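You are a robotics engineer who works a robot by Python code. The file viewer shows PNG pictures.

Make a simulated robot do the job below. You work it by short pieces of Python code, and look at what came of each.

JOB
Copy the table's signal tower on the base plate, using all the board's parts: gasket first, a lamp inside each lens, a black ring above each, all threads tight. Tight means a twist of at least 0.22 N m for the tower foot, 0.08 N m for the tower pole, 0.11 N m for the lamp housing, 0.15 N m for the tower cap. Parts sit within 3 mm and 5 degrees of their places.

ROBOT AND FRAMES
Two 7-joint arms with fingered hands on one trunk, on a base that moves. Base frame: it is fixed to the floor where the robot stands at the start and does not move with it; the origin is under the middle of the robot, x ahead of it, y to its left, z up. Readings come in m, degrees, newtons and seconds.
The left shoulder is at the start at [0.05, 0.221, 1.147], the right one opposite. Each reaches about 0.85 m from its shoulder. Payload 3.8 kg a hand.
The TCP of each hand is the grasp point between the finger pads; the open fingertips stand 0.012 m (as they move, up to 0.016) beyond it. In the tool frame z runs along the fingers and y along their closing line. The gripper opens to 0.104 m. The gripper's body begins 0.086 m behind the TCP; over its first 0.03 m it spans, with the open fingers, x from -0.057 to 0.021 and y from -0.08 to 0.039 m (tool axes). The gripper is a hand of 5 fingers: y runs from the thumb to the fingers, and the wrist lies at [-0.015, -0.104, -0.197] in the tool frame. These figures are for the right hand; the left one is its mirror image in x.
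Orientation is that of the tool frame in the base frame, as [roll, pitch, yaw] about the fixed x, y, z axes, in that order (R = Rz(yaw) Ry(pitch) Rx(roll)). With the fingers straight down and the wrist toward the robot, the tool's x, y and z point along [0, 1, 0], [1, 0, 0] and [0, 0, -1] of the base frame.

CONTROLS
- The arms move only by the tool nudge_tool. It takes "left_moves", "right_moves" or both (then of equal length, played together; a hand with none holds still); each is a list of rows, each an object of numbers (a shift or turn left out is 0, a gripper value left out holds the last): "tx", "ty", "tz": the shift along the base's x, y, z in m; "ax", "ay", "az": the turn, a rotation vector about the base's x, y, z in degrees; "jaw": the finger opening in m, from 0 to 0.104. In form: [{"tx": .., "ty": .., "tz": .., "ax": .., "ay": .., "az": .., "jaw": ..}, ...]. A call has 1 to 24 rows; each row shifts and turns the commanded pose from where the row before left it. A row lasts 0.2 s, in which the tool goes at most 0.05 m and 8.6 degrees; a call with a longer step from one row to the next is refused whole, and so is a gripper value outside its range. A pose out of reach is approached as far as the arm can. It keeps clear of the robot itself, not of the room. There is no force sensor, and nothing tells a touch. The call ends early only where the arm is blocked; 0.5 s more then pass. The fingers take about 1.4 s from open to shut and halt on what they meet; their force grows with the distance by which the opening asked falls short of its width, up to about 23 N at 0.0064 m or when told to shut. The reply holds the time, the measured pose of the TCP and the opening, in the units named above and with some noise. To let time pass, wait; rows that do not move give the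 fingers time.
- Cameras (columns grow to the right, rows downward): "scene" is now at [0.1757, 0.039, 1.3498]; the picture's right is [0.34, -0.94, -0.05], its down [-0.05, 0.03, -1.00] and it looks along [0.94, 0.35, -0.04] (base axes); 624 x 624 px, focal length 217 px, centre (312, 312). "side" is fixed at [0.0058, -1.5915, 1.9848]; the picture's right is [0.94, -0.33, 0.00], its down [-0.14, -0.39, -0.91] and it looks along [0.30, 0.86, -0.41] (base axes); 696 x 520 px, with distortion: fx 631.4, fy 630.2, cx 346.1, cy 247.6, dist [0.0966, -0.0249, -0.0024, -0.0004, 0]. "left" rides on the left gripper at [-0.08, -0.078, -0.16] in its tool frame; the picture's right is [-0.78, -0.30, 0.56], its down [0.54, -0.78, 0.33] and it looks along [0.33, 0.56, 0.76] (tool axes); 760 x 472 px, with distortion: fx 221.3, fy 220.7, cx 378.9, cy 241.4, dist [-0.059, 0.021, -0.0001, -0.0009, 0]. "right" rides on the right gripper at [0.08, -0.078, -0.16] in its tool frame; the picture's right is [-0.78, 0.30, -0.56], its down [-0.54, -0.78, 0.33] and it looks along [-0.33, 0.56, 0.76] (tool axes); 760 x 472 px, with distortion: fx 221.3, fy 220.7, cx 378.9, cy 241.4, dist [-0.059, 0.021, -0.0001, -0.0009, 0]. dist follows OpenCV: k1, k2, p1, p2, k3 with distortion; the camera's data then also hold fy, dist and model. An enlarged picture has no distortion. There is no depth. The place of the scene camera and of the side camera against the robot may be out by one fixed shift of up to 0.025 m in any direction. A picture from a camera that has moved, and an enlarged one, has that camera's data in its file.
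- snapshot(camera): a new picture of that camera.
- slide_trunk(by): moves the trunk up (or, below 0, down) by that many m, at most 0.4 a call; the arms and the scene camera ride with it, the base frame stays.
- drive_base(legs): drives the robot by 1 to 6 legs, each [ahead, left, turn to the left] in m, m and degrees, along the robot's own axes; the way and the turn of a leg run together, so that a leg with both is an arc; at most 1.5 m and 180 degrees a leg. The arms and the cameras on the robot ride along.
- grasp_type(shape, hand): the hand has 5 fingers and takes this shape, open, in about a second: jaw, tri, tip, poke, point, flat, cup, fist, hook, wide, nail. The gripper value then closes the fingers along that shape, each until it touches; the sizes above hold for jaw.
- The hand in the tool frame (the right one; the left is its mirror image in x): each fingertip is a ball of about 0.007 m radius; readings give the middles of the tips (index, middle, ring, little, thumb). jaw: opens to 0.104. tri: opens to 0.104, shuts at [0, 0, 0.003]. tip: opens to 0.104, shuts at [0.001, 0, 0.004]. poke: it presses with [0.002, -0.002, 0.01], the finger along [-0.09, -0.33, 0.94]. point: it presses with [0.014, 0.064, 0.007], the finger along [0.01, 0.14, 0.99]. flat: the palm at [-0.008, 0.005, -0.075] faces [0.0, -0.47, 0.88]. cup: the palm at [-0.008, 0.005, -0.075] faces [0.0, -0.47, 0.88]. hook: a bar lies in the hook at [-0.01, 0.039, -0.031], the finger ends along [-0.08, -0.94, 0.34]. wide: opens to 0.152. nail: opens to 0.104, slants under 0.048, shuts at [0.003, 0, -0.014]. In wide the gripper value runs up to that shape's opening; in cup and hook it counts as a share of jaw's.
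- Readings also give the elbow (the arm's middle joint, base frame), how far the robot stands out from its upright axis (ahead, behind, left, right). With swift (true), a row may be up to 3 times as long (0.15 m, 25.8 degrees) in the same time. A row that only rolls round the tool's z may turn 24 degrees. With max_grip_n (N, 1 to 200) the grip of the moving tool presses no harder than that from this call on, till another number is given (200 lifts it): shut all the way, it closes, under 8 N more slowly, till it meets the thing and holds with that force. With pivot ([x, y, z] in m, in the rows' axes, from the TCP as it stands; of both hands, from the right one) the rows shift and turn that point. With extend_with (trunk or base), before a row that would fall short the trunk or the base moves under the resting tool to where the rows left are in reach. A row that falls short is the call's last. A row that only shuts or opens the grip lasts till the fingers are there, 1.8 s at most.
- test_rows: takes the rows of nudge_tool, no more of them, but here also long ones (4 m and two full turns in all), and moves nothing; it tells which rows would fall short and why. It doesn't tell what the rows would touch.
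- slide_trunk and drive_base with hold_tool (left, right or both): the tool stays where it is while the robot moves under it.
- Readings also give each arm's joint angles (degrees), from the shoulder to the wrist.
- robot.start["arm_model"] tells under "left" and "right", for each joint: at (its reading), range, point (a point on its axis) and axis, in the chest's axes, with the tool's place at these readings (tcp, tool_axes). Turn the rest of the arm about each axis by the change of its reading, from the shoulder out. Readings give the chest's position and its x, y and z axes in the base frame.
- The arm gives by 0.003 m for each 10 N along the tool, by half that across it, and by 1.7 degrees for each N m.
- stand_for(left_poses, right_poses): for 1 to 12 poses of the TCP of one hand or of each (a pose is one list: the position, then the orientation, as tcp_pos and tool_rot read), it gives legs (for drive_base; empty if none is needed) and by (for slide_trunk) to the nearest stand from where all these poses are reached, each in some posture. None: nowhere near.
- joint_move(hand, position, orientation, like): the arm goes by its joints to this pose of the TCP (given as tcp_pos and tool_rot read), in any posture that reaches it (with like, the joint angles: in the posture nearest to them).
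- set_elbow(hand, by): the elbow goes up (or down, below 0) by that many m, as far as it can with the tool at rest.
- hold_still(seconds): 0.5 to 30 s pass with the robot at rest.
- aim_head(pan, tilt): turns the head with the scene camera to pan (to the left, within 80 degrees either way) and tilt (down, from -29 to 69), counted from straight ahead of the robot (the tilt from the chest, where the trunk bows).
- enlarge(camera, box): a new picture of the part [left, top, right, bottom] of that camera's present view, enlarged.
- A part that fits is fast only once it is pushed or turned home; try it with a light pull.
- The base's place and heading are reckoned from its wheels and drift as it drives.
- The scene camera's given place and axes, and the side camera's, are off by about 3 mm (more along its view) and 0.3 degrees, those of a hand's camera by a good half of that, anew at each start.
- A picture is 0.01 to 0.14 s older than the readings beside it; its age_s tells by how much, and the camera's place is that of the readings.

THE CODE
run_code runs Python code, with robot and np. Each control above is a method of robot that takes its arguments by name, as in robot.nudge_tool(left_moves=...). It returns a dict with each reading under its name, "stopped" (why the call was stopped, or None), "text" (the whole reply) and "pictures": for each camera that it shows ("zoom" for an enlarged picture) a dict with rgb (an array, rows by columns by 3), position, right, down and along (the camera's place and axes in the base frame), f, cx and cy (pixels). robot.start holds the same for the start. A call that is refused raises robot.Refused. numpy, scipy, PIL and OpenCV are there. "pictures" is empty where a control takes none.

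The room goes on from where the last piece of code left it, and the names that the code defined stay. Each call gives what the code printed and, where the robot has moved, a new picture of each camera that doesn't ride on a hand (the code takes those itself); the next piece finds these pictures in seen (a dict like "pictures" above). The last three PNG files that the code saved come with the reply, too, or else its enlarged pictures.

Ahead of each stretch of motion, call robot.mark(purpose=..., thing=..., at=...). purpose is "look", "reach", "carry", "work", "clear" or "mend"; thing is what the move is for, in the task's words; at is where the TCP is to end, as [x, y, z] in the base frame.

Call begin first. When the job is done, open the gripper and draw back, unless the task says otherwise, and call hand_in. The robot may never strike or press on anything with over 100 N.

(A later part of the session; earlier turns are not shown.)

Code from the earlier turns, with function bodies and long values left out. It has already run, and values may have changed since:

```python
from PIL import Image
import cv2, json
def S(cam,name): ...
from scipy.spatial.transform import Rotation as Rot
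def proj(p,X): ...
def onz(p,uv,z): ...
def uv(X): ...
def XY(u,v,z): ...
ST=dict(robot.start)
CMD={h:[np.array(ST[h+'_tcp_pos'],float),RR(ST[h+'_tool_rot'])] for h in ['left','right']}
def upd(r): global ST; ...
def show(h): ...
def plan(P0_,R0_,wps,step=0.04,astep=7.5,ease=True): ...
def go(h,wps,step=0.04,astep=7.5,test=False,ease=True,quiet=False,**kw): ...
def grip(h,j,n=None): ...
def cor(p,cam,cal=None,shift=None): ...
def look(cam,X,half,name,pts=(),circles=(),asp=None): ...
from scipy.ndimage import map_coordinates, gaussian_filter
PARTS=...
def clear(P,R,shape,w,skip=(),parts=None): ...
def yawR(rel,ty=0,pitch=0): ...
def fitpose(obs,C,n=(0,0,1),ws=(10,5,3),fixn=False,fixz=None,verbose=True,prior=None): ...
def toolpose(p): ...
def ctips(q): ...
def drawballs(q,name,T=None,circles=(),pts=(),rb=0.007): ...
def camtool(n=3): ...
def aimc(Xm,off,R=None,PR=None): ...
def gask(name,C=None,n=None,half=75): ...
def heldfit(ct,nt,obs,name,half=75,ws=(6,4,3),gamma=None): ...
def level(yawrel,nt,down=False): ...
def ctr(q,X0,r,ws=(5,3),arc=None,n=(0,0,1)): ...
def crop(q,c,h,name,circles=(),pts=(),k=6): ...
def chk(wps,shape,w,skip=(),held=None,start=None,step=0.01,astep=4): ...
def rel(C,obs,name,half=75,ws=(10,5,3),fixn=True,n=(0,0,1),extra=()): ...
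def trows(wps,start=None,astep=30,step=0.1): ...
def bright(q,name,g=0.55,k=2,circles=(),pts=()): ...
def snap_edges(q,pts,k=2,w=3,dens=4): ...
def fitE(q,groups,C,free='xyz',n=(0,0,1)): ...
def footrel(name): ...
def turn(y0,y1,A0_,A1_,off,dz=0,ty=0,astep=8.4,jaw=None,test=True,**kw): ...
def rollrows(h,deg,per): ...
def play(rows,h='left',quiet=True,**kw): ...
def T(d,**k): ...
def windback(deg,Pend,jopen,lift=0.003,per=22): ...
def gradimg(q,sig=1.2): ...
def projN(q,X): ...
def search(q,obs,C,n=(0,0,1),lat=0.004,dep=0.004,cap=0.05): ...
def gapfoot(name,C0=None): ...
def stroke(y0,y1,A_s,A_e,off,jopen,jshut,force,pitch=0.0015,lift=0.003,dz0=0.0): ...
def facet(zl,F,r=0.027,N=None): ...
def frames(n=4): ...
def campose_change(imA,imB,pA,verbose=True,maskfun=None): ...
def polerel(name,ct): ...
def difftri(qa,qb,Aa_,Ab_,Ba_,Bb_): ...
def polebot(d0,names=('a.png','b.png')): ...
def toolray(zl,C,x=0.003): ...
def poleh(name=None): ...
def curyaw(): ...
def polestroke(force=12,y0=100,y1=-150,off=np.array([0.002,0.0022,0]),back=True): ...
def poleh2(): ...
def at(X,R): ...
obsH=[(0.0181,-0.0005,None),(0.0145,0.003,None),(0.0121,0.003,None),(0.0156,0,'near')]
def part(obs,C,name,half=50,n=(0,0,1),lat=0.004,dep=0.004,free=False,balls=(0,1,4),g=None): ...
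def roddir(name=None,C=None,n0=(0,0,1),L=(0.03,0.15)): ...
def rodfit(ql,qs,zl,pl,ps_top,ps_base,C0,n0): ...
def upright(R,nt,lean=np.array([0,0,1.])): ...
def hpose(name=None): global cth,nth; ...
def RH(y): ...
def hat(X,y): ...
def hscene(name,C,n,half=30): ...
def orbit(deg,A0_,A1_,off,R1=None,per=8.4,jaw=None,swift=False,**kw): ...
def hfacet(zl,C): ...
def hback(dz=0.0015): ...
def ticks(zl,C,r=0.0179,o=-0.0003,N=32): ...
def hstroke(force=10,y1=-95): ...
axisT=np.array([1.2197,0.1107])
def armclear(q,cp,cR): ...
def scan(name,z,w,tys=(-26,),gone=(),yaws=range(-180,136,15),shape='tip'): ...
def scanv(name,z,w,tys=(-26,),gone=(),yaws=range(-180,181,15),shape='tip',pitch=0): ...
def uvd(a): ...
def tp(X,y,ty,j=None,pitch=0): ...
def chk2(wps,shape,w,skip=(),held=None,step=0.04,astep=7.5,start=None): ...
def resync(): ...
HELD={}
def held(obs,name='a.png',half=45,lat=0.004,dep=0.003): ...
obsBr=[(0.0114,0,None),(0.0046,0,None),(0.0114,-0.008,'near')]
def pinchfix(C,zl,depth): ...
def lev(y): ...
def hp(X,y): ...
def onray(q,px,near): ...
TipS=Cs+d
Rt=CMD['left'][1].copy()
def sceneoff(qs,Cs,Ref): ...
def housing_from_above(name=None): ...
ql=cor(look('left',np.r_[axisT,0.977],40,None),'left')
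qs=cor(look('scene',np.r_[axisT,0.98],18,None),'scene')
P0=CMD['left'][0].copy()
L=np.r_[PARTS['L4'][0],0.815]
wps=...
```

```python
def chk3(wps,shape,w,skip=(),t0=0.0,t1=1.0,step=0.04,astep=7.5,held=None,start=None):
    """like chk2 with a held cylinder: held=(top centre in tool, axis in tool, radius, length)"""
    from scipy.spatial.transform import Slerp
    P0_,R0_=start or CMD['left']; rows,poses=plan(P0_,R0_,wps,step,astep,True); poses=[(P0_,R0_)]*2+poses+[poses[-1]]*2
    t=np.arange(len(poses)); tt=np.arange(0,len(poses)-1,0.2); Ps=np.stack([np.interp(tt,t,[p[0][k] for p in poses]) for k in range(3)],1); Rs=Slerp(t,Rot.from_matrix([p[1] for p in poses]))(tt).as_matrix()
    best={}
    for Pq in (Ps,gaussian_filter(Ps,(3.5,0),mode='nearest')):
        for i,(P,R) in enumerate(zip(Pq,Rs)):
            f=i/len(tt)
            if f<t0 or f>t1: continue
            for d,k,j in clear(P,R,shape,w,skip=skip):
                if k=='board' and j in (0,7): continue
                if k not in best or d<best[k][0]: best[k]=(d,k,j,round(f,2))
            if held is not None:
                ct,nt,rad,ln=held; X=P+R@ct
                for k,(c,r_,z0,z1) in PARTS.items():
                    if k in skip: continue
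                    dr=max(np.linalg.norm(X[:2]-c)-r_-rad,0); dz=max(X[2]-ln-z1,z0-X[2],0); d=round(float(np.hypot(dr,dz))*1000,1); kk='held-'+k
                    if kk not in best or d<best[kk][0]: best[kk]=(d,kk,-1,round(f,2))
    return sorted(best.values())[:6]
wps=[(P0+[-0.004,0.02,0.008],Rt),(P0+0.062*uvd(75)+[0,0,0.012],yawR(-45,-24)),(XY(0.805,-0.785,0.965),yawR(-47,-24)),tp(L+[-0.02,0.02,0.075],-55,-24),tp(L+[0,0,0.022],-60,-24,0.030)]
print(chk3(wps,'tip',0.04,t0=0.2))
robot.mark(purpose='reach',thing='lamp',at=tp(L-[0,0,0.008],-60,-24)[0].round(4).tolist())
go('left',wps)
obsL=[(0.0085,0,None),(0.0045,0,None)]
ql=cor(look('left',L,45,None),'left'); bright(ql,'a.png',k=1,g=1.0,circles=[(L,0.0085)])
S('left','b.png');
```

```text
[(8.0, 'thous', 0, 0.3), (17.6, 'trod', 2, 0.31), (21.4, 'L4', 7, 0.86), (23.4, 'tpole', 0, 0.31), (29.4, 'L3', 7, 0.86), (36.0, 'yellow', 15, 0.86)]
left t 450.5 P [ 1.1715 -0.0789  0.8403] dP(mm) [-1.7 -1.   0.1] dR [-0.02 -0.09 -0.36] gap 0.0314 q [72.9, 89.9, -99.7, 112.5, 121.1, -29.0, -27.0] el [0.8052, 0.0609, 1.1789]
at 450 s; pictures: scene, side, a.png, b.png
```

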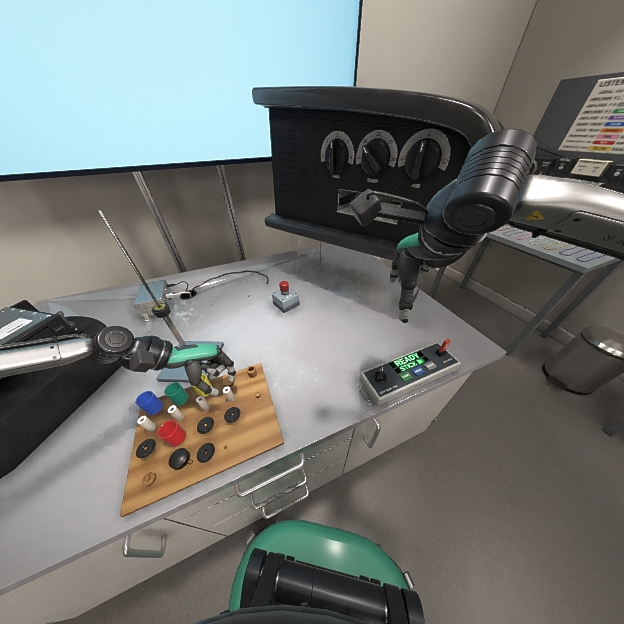

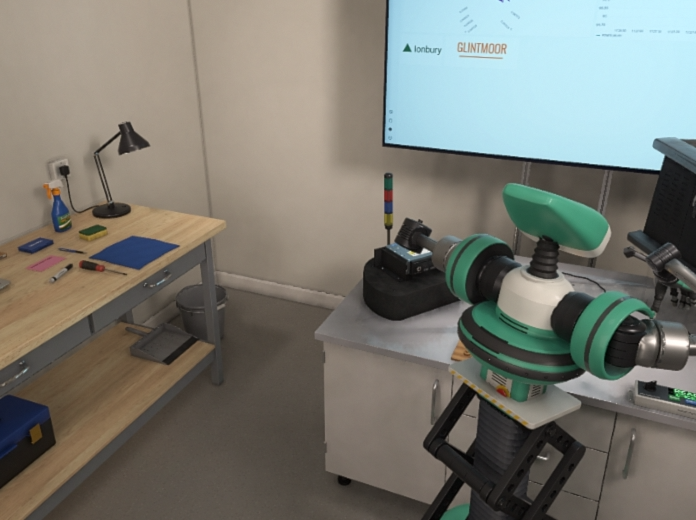

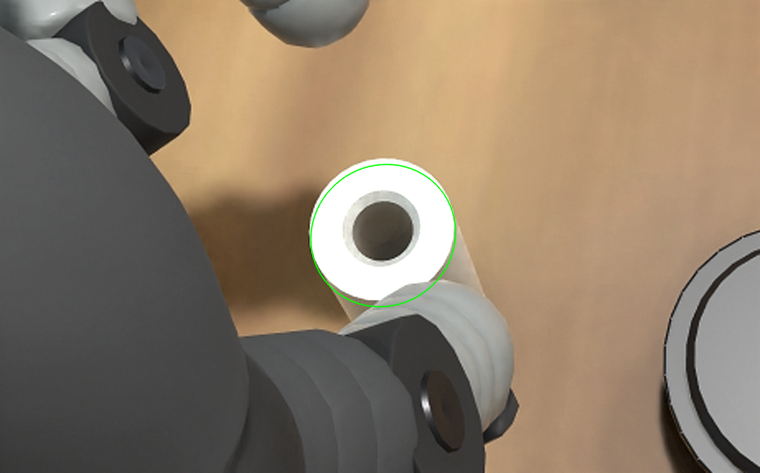

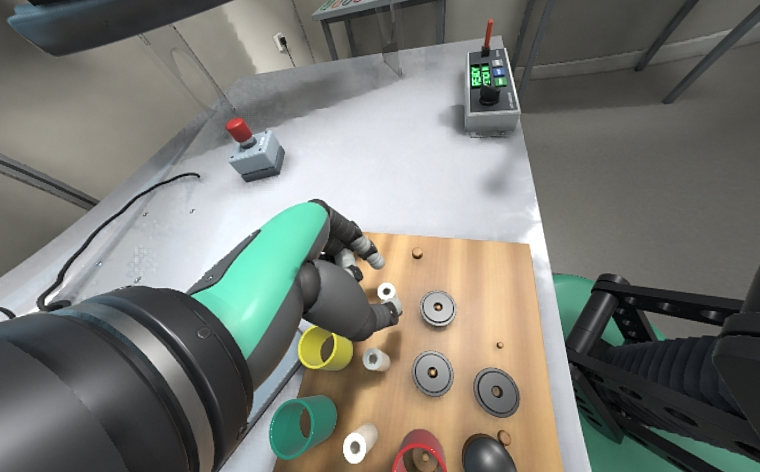

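```python
obsL=[(0.0085,0,None),(0.0046,0,None),(0.0036,-0.001,None)]
C,n,ct,zl=part(obsL,L,'a.png',half=40,dep=0.002,balls=(0,4))
C2=onz(zl,proj(zl,C),0.815); print(C2)
d=pinchfix(C2,zl,0.009); print(d)
wps=[(CMD['left'][0]+[d[0],d[1],-0.008],CMD['left'][1]),(CMD['left'][0]+d,CMD['left'][1])]
print(chk3(wps,'tip',0.03,step=0.02))
go('left',wps,step=0.02)
C,n,ct,zl=part(obsL,C2,'a.png',half=40,dep=0.002,balls=(0,4))
C2=onz(zl,proj(zl,C),0.815); print(C2, pinchfix(C,zl,0.009), pinchfix(C2,zl,0.009))
```

```text
part [ 1.1729 -0.0793  0.8149] score 0.96 in tool [0.0119 0.001  0.0227] tips-part(mm) [[20.4, -7.8, 21.7], [-24.7, 2.8, 22.6]]
[ 1.1729 -0.0793  0.815 ]
[ 0.0023  0.0025 -0.0313]
[(4.6, 'L4', 7, 0.5), (8.4, 'yellow', 15, 0.67), (11.4, 'L3', 9, 0.67)]
left t 451.5 P [ 1.1725 -0.0759  0.8096] dP(mm) [-3.  -0.6  0.7] dR [-0.02 -0.09 -0.36] gap 0.032 q [72.6, 85.5, -104.6, 107.3, 127.3, -25.4, -34.9] el [0.8276, 0.0624, 1.1769]
part [ 1.1728 -0.0813  0.8156] score 0.92 in tool [-0.004  -0.0008 -0.0035] tips-part(mm) [[22.9, -4.5, -8.7], [-22.1, 6.1, -7.7]]
[ 1.1731 -0.0813  0.815 ] [-0.0002 -0.0008 -0.001 ] [ 0.     -0.0008 -0.0016]
at 451 s; pictures: scene, side, a.png
```

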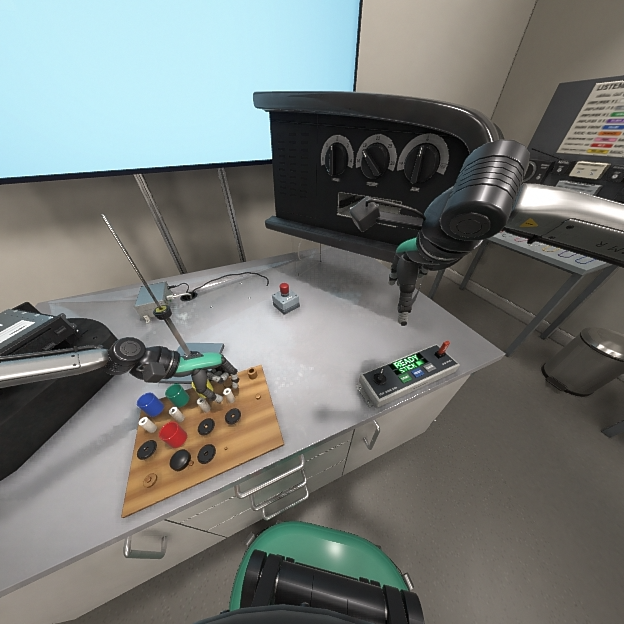

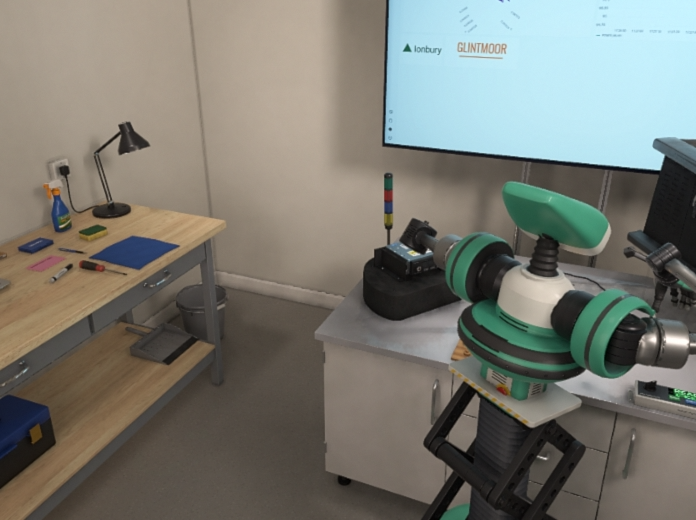

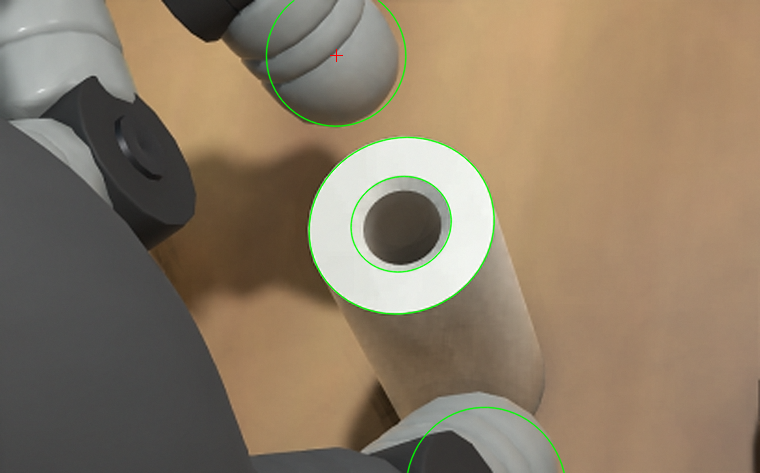

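```python
def pinch(d,j,n,pre=None):
    rows=[dict(tx=float(d[0]),ty=float(d[1]),tz=float(d[2]),**({} if pre is None else dict(jaw=pre))),dict(jaw=j)]
    r=upd(robot.nudge_tool(left_moves=rows,max_grip_n=n)); CMD['left'][0]=CMD['left'][0]+np.array(d); show('left'); print('tips',ST['left_fingertips'][0],ST['left_fingertips'][4])
pinch([0,-0.0008,-0.001],0.007,7)
C,n,ct,zl=part(obsL,C2,None,half=40,dep=0.002,balls=(0,4))
HELD['ct']=ct; HELD['nt']=toolpose(zl)[1].T@np.array([0,0,1.])
robot.mark(purpose='carry',thing='lamp',at=[1.22,0.112,1.012])
go('left',[(CMD['left'][0]+[0,0,0.03],CMD['left'][1])],step=0.012)
C,n,zl=held(obsL,'a.png',half=40)
qs=cor(look('scene',C-[0,0,0.02],22,None),'scene'); bright(qs,'b.png',k=1,g=1.0)
```

```text
left t 452.9 P [ 1.1718 -0.0778  0.8084] dP(mm) [-3.7 -1.7  0.5] dR [-0.02 -0.09 -0.26] gap 0.0132 q [72.4, 85.4, -104.7, 107.4, 127.1, -25.1, -34.8] el [0.8258, 0.063, 1.1733]
tips [-0.0025, 0.0118, 0.0047] [-0.0005, -0.0135, 0.003]
part [ 1.1712 -0.0803  0.8153] score 0.92 in tool [-0.0041 -0.0008 -0.0046] tips-part(mm) [[11.8, -5.1, -9.1], [-12.3, 3.0, -8.5]]
left t 454.1 P [ 1.1732 -0.0777  0.8366] dP(mm) [-2.3 -1.6 -1.3] dR [-0.02 -0.09 -0.36] gap 0.0131 q [74.6, 88.5, -102.4, 111.0, 122.1, -28.3, -28.2] el [0.8111, 0.0622, 1.183]
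pose [ 1.1716 -0.0811  0.8438] tilt(deg) x,y [ 0.1 -0.2] inl 208 / 208
part [ 1.1716 -0.0811  0.8438] score 0.92 in tool [-0.0042 -0.0009 -0.0047] tips-part(mm) [[11.9, -5.0, -9.3], [-12.3, 2.9, -8.6]]
axis in tool 24.3 0.2
at 454 s; pictures: scene, side, a.png, b.png
```

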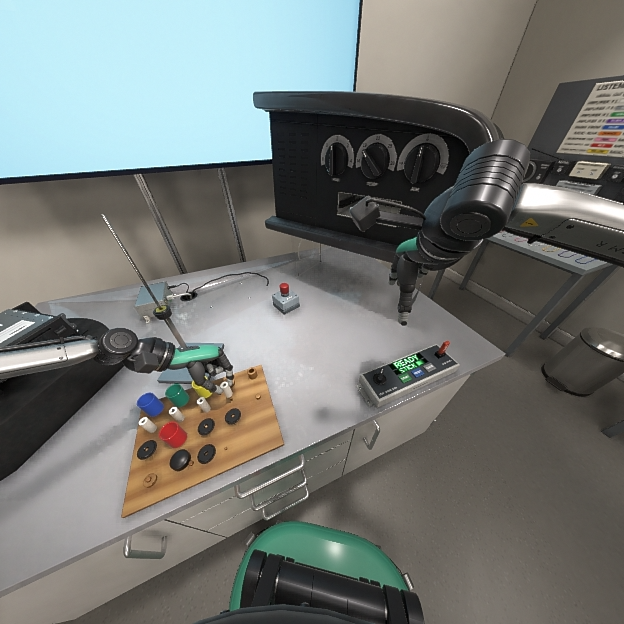

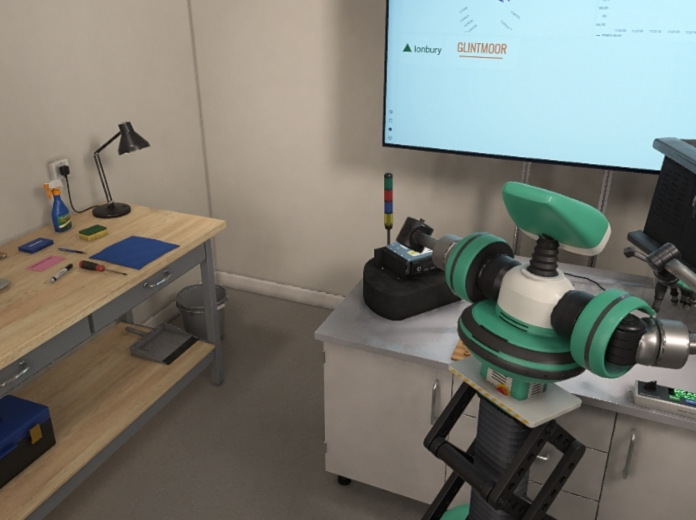

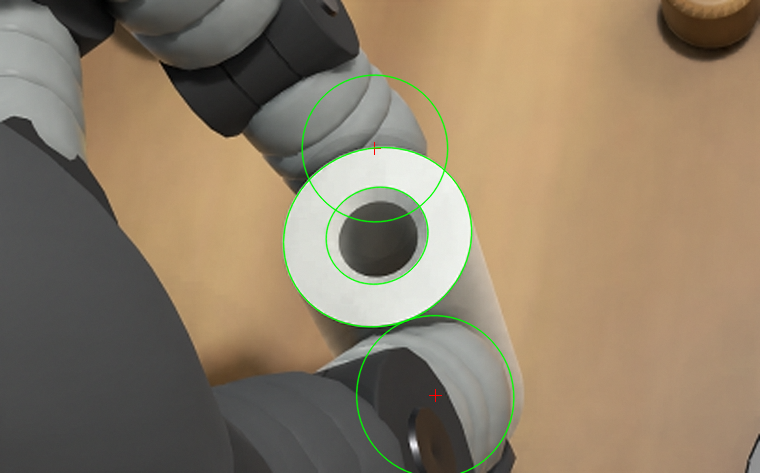

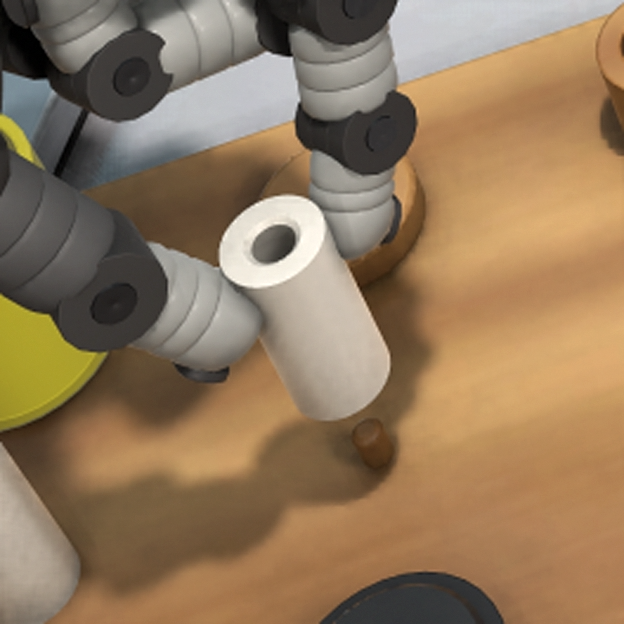

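```python
PARTS['L4peg']=(PARTS.pop('L4')[0],0.003,0.772,0.783)
resync()
Tip=np.array([1.2200,0.1095,1.1938])
def overrod(ln,gap=0.009,yaw=-45,off=(0,0,0)):
    X=Tip+np.array(off)+[0,0,ln+gap]
    P=CMD['left'][0]+CMD['left'][1]@HELD['ct']
    return [hp(P+[0,0,0.06],curyaw()),hp(XY(0.77,-0.925,1.10+ln*0.5),yaw),hp(X+XY(-0.05,-0.04,0.012),yaw),hp(X,yaw)]
wps=overrod(0.043)
print(chk3(wps,'tip',0.017,held=(HELD['ct'],HELD['nt'],0.0085,0.043),t0=0.05))
go('left',wps,test=True)
```

```text
[(11.1, 'held-trod', -1, 0.88), (17.2, 'held-L4peg', -1, 0.06), (25.8, 'held-ring4', -1, 0.06), (33.3, 'yellow', 15, 0.06), (33.6, 'L3', 9, 0.06), (35.9, 'held-disc', -1, 0.06)]
14 every row is in reach
at 454 s; pictures: scene, side
```

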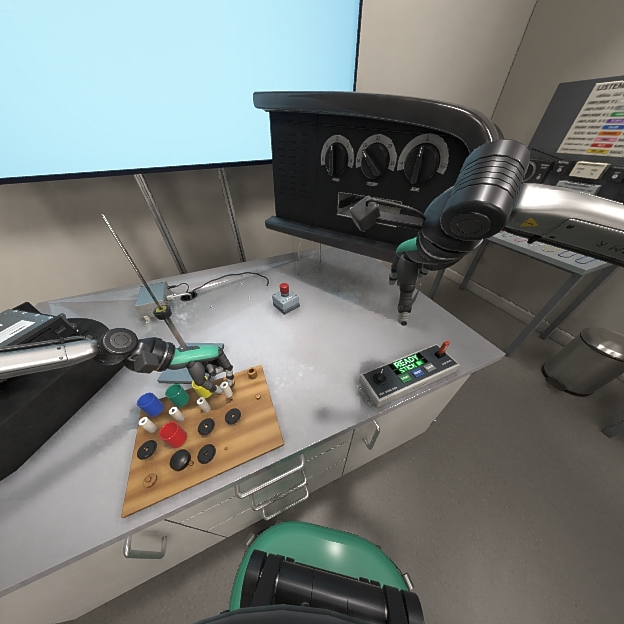

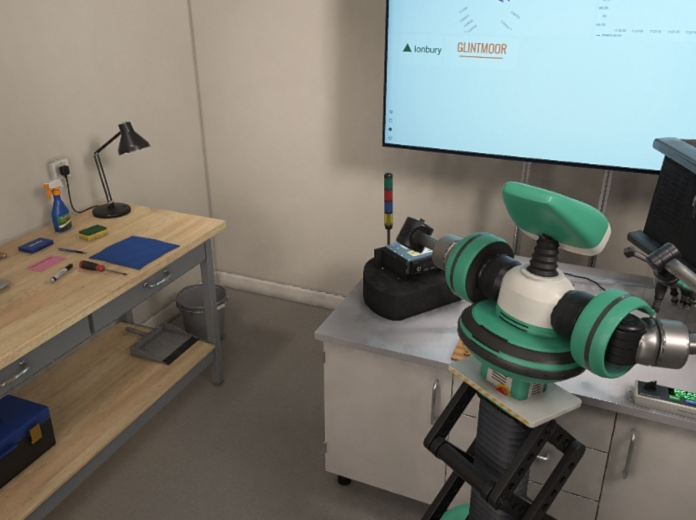

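```python
go('left',wps)
C,n,zl=held(obsL,'a.png',half=45)
qs=cor(look('scene',Tip+[0,0,0.02],26,None),'scene'); bright(qs,'b.png',k=1,g=1.0,pts=[TipS],circles=[(C,0.0085),(C-0.043*n,0.0085)])
print(C-0.043*n)
S('left','c.png');
```

```text
left t 458.0 P [1.2211 0.1131 1.2416] dP(mm) [0.3 1.7 1.8] dR [ 0.05 -0.18 -0.54] gap 0.0143 q [105.6, 75.7, -63.6, 69.3, 110.5, -93.4, -3.0] el [0.8755, 0.0639, 1.2284]
pose [1.2209 0.1102 1.2484] tilt(deg) x,y [ 1.2 -0.1] inl 209 / 211
part [1.2209 0.1102 1.2484] score 0.9 in tool [-0.0042 -0.0004 -0.0052] tips-part(mm) [[13.0, -0.4, -9.7], [-13.8, -0.1, -8.3]]
axis in tool 24.6 1.6
[1.22   0.1103 1.2054]
at 458 s; pictures: scene, side, a.png, b.png, c.png
```

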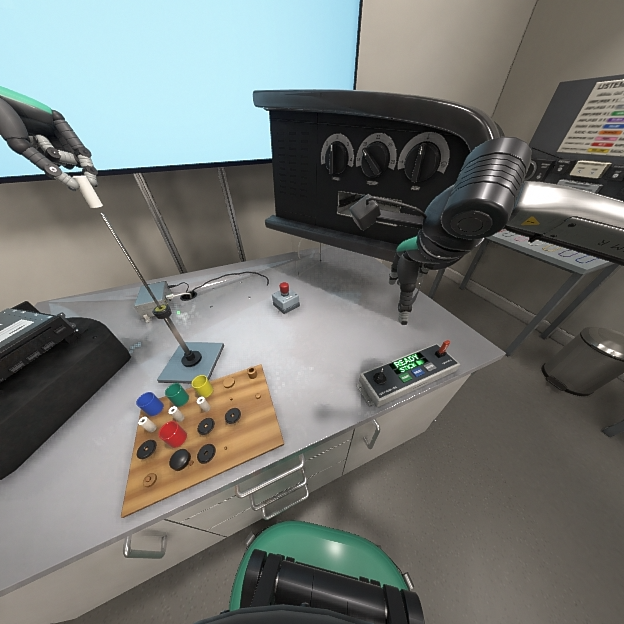

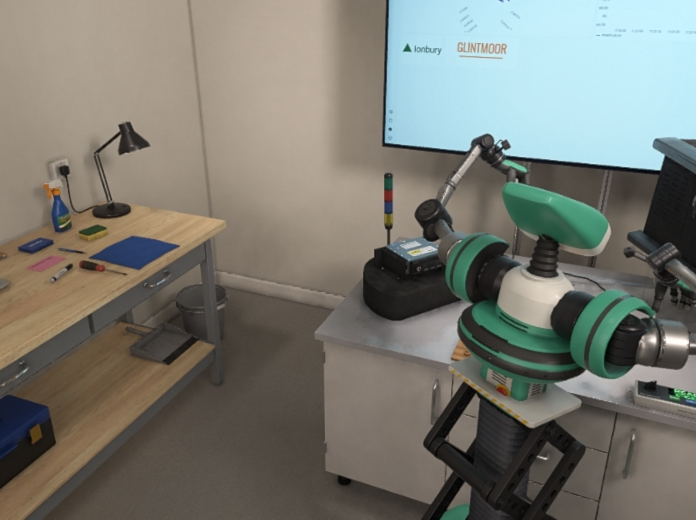

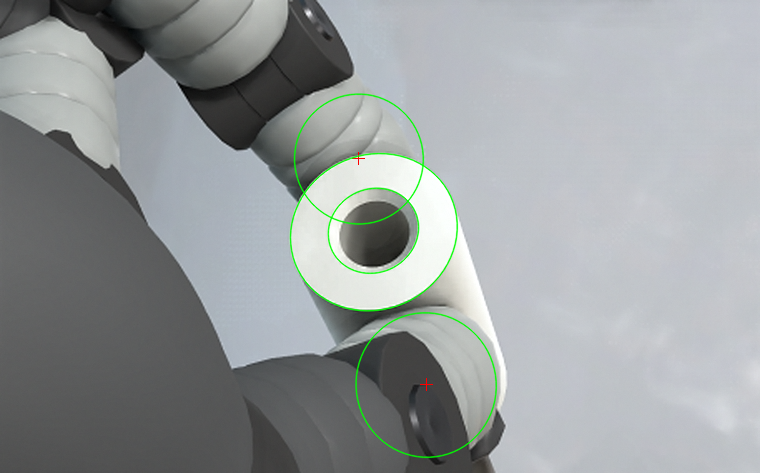

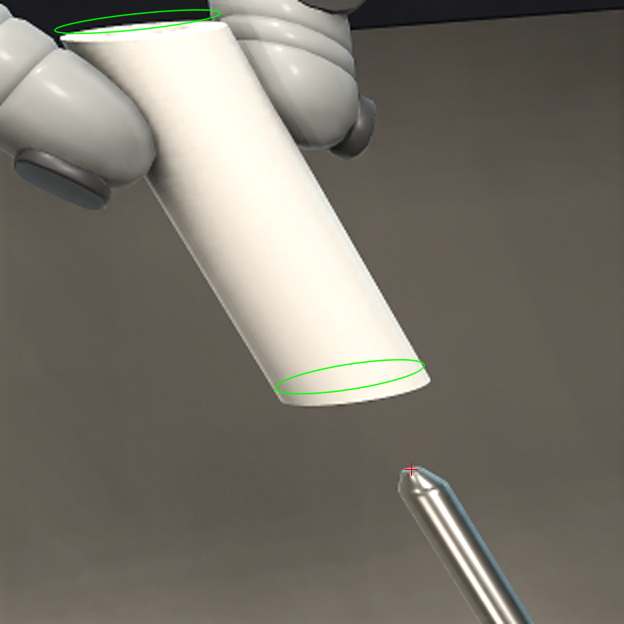

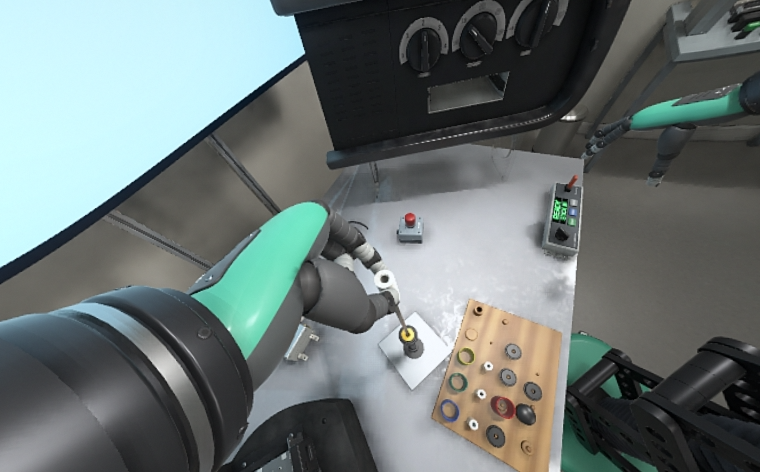

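```python
from scipy.ndimage import map_coordinates
def cylfit(q,c,r,z0,z1,zref,w=0.005,slope=0.0,sides=(1,1),name=None,cap=0.04):
    """sideways offset (along sd, at zref) of an upright cylinder near c, from its two outlines"""
    c=np.array(c[:2],float); cp=np.array(q['position']); v=c-cp[:2]; D=np.linalg.norm(v); v/=D; sd=np.array([v[1],-v[0],0.]); rr=r/np.sqrt(1-(r/D)**2)
    st=0.00005; s=np.arange(-(r+w+0.003),r+w+0.003,st); z=np.linspace(z0,z1,60)
    X=np.r_[c,0][None,None]+s[None,:,None]*sd+z[:,None,None]*np.array([0,0,1.]); p=projN(q,X)
    im=q['rgb'].astype(float)/255; I=np.stack([map_coordinates(im[...,k],[p[...,1]-0.5,p[...,0]-0.5],order=1,mode='nearest') for k in range(3)],-1)
    pxs=np.linalg.norm(p[30,1]-p[30,0]); sg=1.2/pxs
    G=np.linalg.norm(gaussian_filter(I,(1,sg,0),order=(0,1,0)),axis=-1)/pxs; G=np.tanh(G/cap)
    best=(-1,0,0)
    for sl in (np.arange(-slope,slope+1e-9,0.002) if slope else [0.]):
        o=np.arange(-w,w,st); pos=o[None,:]+sl*(z[:,None]-zref); sc=0
        for sg_,on in zip((-1,1),sides):
            if on: ix=np.clip(np.round((pos+sg_*rr-s[0])/st).astype(int),0,len(s)-1); sc=sc+np.take_along_axis(G,ix,1).mean(0)
        sc=gaussian_filter(sc/sum(sides),2); i=sc.argmax()
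        if sc[i]>best[0]: best=(sc[i],o[i],sl)
    if name:
        J=(I[::-1]*255).astype(np.uint8).copy(); J=np.ascontiguousarray(cv2.resize(J,(J.shape[1],300)))
        for sg_ in(-1,1): cv2.line(J,(int((best[1]+best[2]*(z1-zref)+sg_*rr-s[0])/st),0),(int((best[1]+best[2]*(z0-zref)+sg_*rr-s[0])/st),299),(0,255,0),1)
        Image.fromarray(J).save(name)
    return best[1],sd,best[2],best[0]
zl=cor(look('left',np.r_[Tip[:2],1.19],60,None),'left'); 
Cl,s_=search(zl,obsL,C,n=n,lat=0.004,dep=0.002); Cl,_=fitpose([(zl,r,o,a) for r,o,a in obsL],Cl,n,ws=(3,2),fixn=True)
o,sd,sl,sc=cylfit(zl,Tip,0.003,1.05,1.15,1.193,slope=0.02,name='a.png'); print('left rod',o*1000,sd,sl,sc,'lamp top',(Cl-Tip)@sd*1000)
o2,_,sl2,sc2=cylfit(zl,Cl,0.0085,1.21,1.24,1.205,slope=0.05,sides=(0,1),name='b.png'); print('left lamp',((Cl-Tip)@sd+o2)*1000,sl2,sc2)
o,sd,sl,sc=cylfit(qs,Tip,0.003,1.172,1.187,1.193); print('scene rod',o*1000,sd,sl,sc)
o2,_,sl2,sc2=cylfit(qs,Tip,0.0085,1.206,1.232,1.205,slope=0.05,name='c.png'); print('scene lamp',o2*1000,sl2,sc2)
```

```text
pose [1.221  0.1102 1.2483] tilt(deg) x,y [ 1.2 -0.1] inl 209 / 210
left rod -1.2500000000000229 [ 0.0912 -0.9958  0.    ] 0.001999999999999981 0.980722141295653 lamp top -0.5853857377064308
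left lamp -0.6853857377064605 0.004000000000000045 0.9828169586300706
scene rod -3.0357660829594124e-14 [ 0.9261 -0.3773  0.    ] 0.0 0.5684338349497878
scene lamp -0.550000000000027 0.024000000000000063 0.9532033628310249
at 458 s; pictures: a.png, b.png, c.png
```

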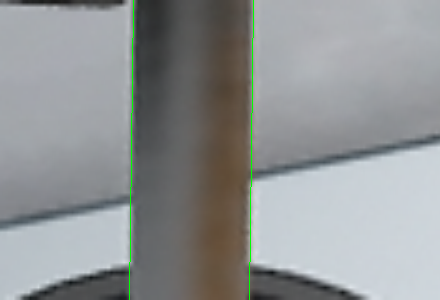

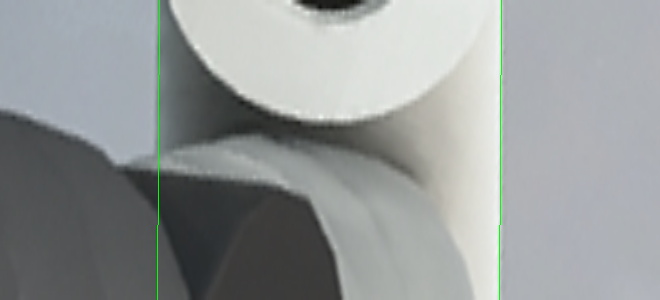

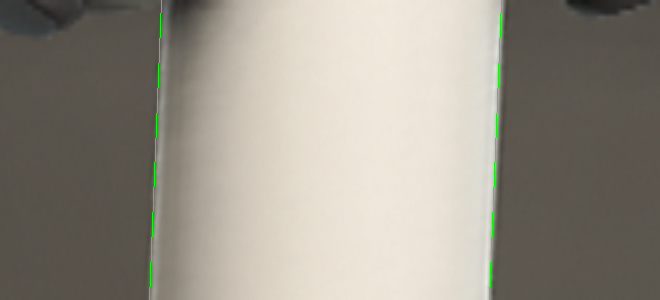

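```python
d=np.array([0.00085,0.00064,0])
Xb=CMD['left'][0]+CMD['left'][1]@(HELD['ct']-0.043*HELD['nt'])   # commanded place of the lower end
R1=lev(-45); 
def hb(Xb,ln,R): return (np.array(Xb)-R@(HELD['ct']-ln*HELD['nt']),R)
Xb1=Xb+d; print(Xb1)
go('left',[hb(Xb1-[0,0,0.004],0.043,R1),hb(Xb1-[0,0,0.034],0.043,R1)],step=0.007)
C,n,zl=held(obsL,'a.png',half=45)
qs=cor(look('scene',Tip+[0,0,-0.005],26,None),'scene'); bright(qs,'b.png',k=1,g=1.0,pts=[TipS])
o,sd,sl,sc=cylfit(qs,Tip,0.003,1.155,1.165,1.17); print('scene rod',o*1000,sd,sl,sc)
o2,_,sl2,sc2=cylfit(qs,Tip,0.0085,1.175,1.20,1.17,slope=0.05); print('scene lamp',o2*1000,sl2,sc2)
```

```text
[1.2202 0.1105 1.2033]
left t 459.4 P [1.2211 0.1142 1.2065] dP(mm) [0.4 2.  0.7] dR [ 0.1   0.26 -0.68] gap 0.0137 q [99.9, 80.2, -64.4, 74.1, 114.0, -87.1, -5.1] el [0.8553, 0.0671, 1.2185]
pose [1.2217 0.1104 1.2135] tilt(deg) x,y [-0.7  1. ] inl 208 / 212
part [1.2217 0.1104 1.2135] score 0.9 in tool [-0.0035 -0.0009 -0.0054] tips-part(mm) [[13.7, -1.2, -9.4], [-13.0, 0.2, -10.2]]
axis in tool 23.8 0.7
scene rod 0.14999999999996874 [ 0.9259 -0.3778  0.    ] 0.0 0.6686054231642623
scene lamp 0.7499999999999651 -0.027999999999999983 0.8958386833346662
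at 459 s; pictures: scene, side, a.png, b.png
```

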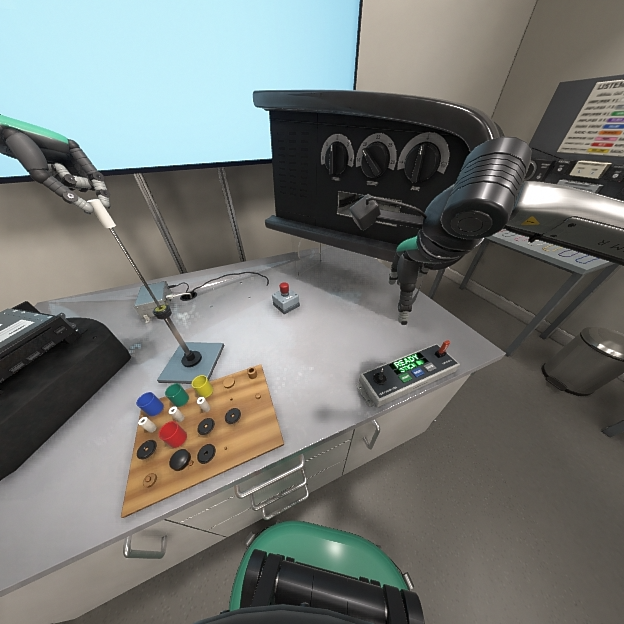

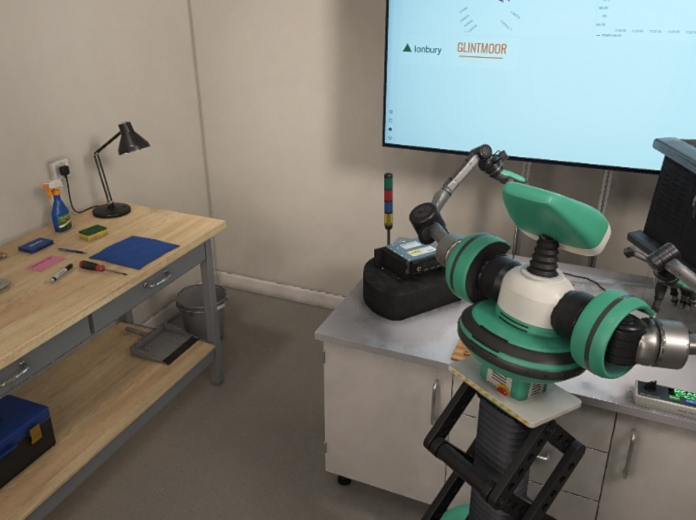

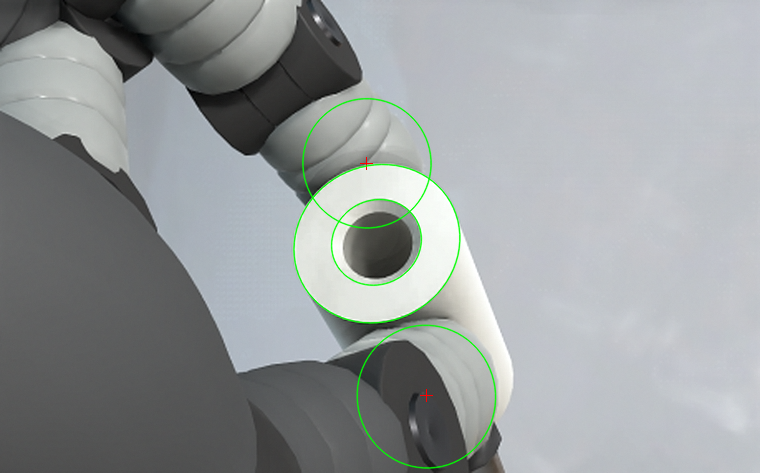

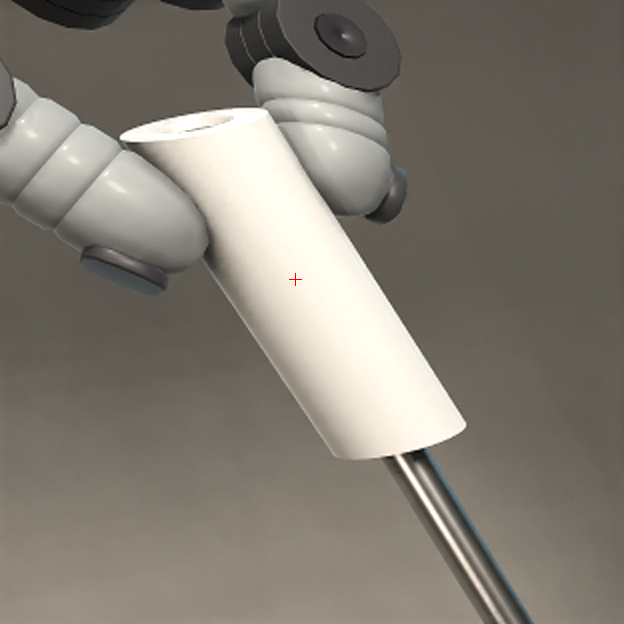

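```python
P=CMD['left'][0].copy(); R1=CMD['left'][1]
go('left',[(P+[0.0001,-0.0004,-0.02],R1),(P+[0.0003,0.0004,-0.191],R1)],step=0.014)
C,n,zl=held(obsL,'a.png',half=45)
qs=cor(look('scene',np.r_[axisT,0.995],22,None),'scene'); bright(qs,'b.png',k=1,g=1.0)
```

```text
left t 462.8 P [1.2212 0.1141 1.017 ] dP(mm) [0.2 1.5 2.2] dR [ 0.11 -0.11 -0.72] gap 0.0143 q [78.1, 89.6, -75.1, 84.3, 126.5, -59.1, -21.3] el [0.8125, 0.065, 1.1994]
pose [1.2205 0.1099 1.0238] tilt(deg) x,y [-0.  -0.2] inl 157 / 182
part [1.2205 0.1099 1.0238] score 0.79 in tool [-0.004  -0.0011 -0.0055] tips-part(mm) [[12.3, 0.0, -8.3], [-13.9, -0.1, -8.5]]
axis in tool 24.9 1.9
at 463 s; pictures: scene, side, a.png, b.png
```

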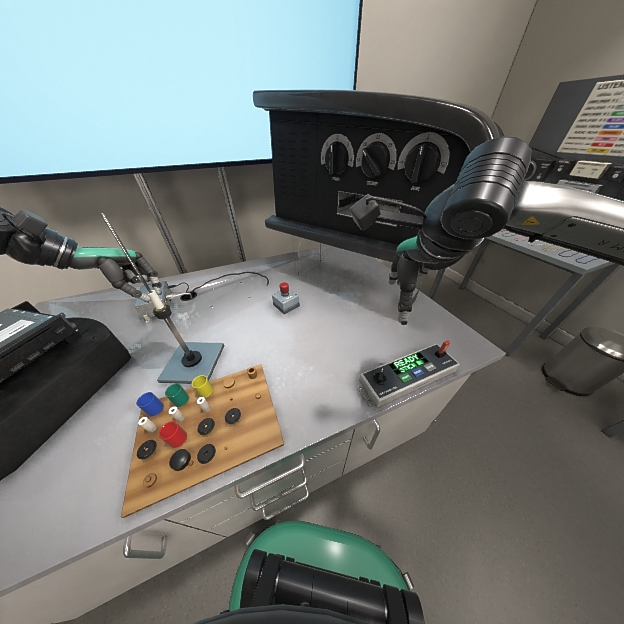

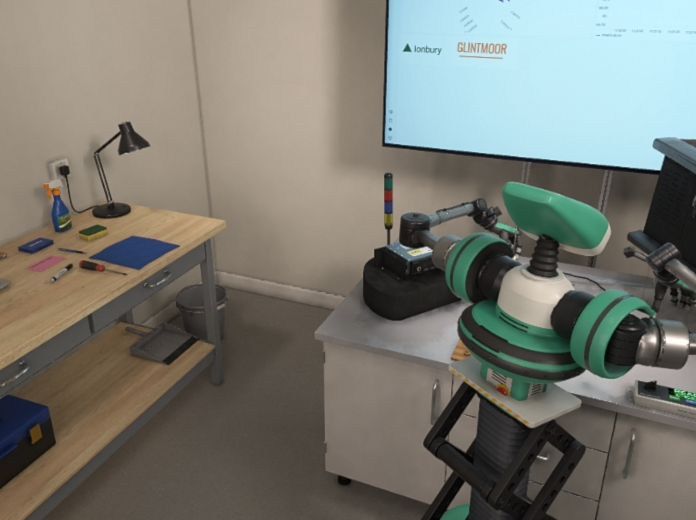

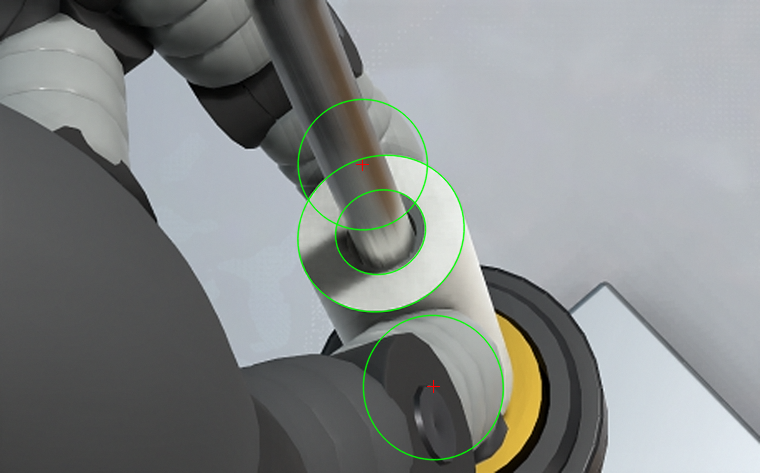

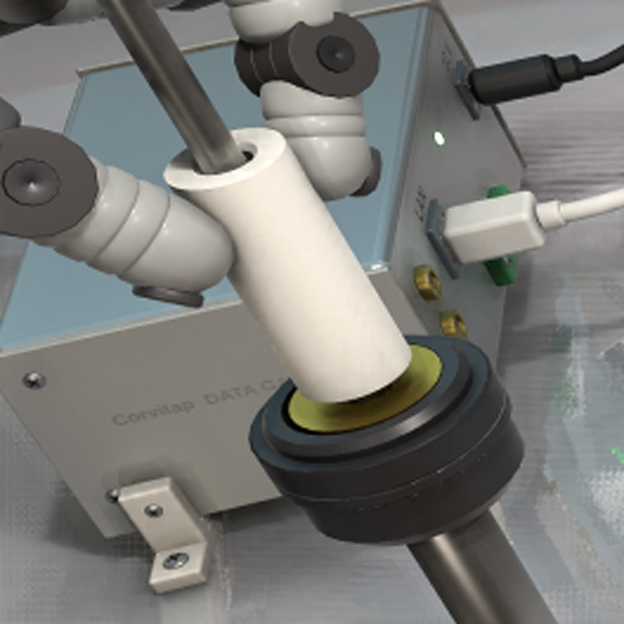

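```python
def release(dz,j):
    rows=[dict(tz=float(dz)),dict(jaw=j)] if dz else [dict(jaw=j)]
    r=upd(robot.nudge_tool(left_moves=rows)); CMD['left'][0]=CMD['left'][0]+[0,0,dz]; show('left')
go('left',[(CMD['left'][0]+[0,0,-0.0036],CMD['left'][1])],step=0.008,quiet=True)
robot.mark(purpose='clear',thing='lamp',at=(CMD['left'][0]+0.062*uvd(75)+[0,0,0.012]).round(4).tolist())
grip('left',0.048)
PARTS['stack']=(axisT.copy(),0.0085,0.977,1.020)
qs=cor(look('scene',np.r_[axisT,0.995],22,None),'scene'); bright(qs,'b.png',k=1,g=1.0)
C,n,ct,zl=part(obsL,np.r_[axisT,1.02],'a.png',half=40,dep=0.003,balls=(0,4))
def exitrod(X,yaw,jaw,up=0.022,dd=0.062):
    P0=CMD['left'][0].copy(); R0=CMD['left'][1]
    zm=max(0.6*P0[2]+0.4*(X[2]+0.075),0.965)
    return [(P0+[-0.004,0.02,0.006],R0),(P0+dd*uvd(75)+[0,0,0.008],yawR(-45,-24)),(XY(0.805,-0.775,zm),yawR(-45+0.3*(yaw+45),-24),jaw),tp(X+[0,0.01,0.075],yaw,-24,jaw),tp(X+[0,0,up],yaw,-24,jaw)]
Y=np.r_[PARTS['yellow'][0],0.821]
wps=exitrod(Y,-33,0.05)
print(chk3(wps,'tip',0.05))
for y in (-45,-40,-35,-30,-25): print(y,clear(*tp(Y-[0,0,0.009],y,-24),'tip',0.05))
```

```text
left t 465.3 P [1.2215 0.1136 1.0129] dP(mm) [0.5 1.  1.7] dR [ 0.21 -0.1  -0.52] gap 0.0481 q [77.7, 89.6, -75.3, 84.3, 126.7, -58.6, -21.7] el [0.8114, 0.0608, 1.1967]
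tips [[-0.0002, 0.0293, 0.0041], [0.0082, -0.0029, -0.0462], [0.0253, -0.0068, -0.0558], [0.0373, -0.0079, -0.0619], [0.0, -0.0321, 0.0033]]
part [1.2209 0.1106 1.0206] score 0.78 in tool [-0.0037 -0.0015 -0.0051] tips-part(mm) [[31.1, 0.5, -8.8], [-30.3, -1.2, -10.2]]
[(9.1, 'stack', 19, 0.0), (9.1, 'trod', 19, 0.0), (14.2, 'thous', 0, 0.37), (18.6, 'yellow', 7, 0.85), (27.1, 'L3', 7, 0.85), (29.9, 'tpole', 17, 0.69)]
-45 [(6.3, 'yellow', 7), (6.6, 'green', 9), (19.3, 'L3', 7)]
-40 [(6.3, 'yellow', 7), (9.4, 'green', 9), (16.4, 'L3', 7)]
-35 [(6.3, 'yellow', 7), (12.3, 'green', 13), (13.7, 'L3', 7)]
-30 [(6.3, 'yellow', 7), (10.3, 'green', 13), (11.0, 'L3', 7)]
-25 [(6.3, 'yellow', 7), (8.4, 'L3', 7), (8.8, 'green', 13)]
at 465 s; pictures: scene, side, b.png, a.png
```

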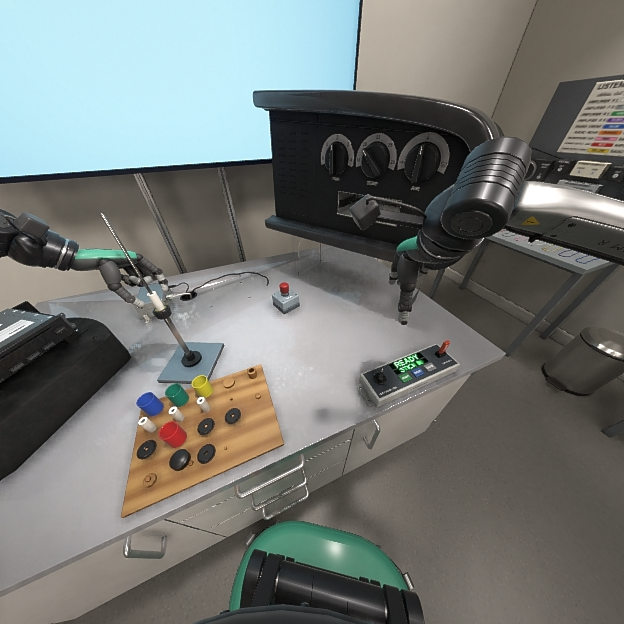

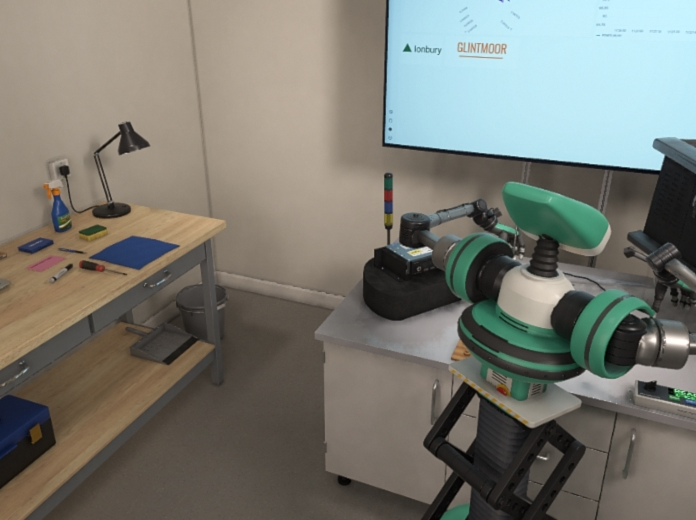

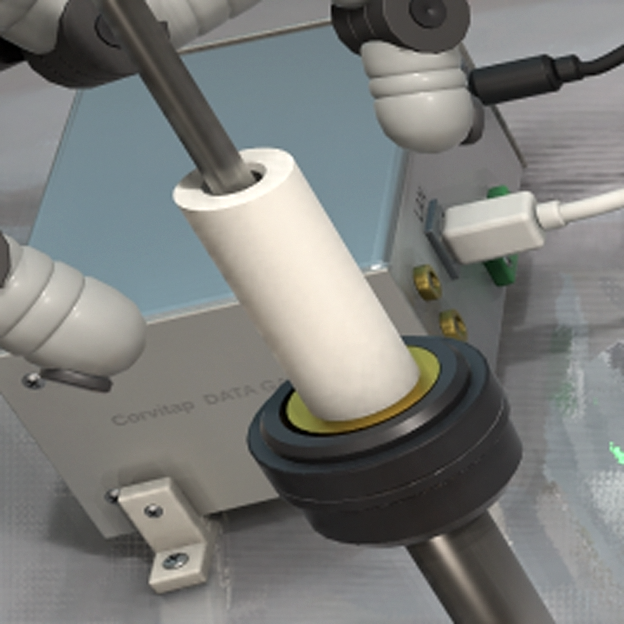

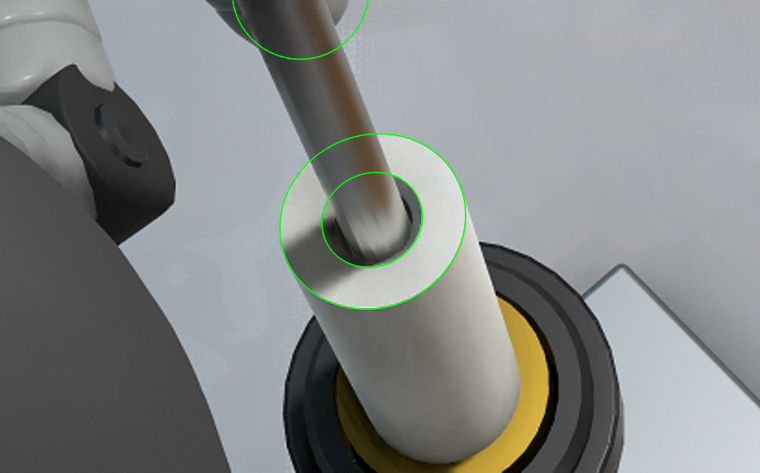

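```python
wps=exitrod(Y,-35,0.05,up=0.018)
robot.mark(purpose='reach',thing='yellow lens',at=tp(Y-[0,0,0.009],-35,-24)[0].round(4).tolist())
go('left',wps)
obsLe=[(0.0183,0,None),(0.016,0,None)]
C,n,ct,zl=part(obsLe,Y,'a.png',half=55,dep=0.002,balls=(0,4))
C2=onz(zl,proj(zl,C),0.821); print(C2)
d=pinchfix(C2,zl,0.010); print(d)
bright(zl,'b.png',k=1,g=1.0)
```

```text
left t 468.0 P [1.1621 0.0003 0.8436] dP(mm) [0.1 0.4 1.4] dR [-0.02  0.09 -0.64] gap 0.0498 q [57.3, 98.2, -88.2, 112.7, 115.8, -15.9, -8.2] el [0.7708, 0.0519, 1.2093]
part [ 1.1612 -0.0019  0.8219] score 0.99 in tool [ 0.0082 -0.0013  0.0213] tips-part(mm) [[32.7, 6.2, 18.8], [-30.7, -6.2, 20.5]]
[ 1.1615 -0.0018  0.821 ]
[-0.0003  0.0002 -0.0304]
at 468 s; pictures: scene, side, a.png, b.png
```

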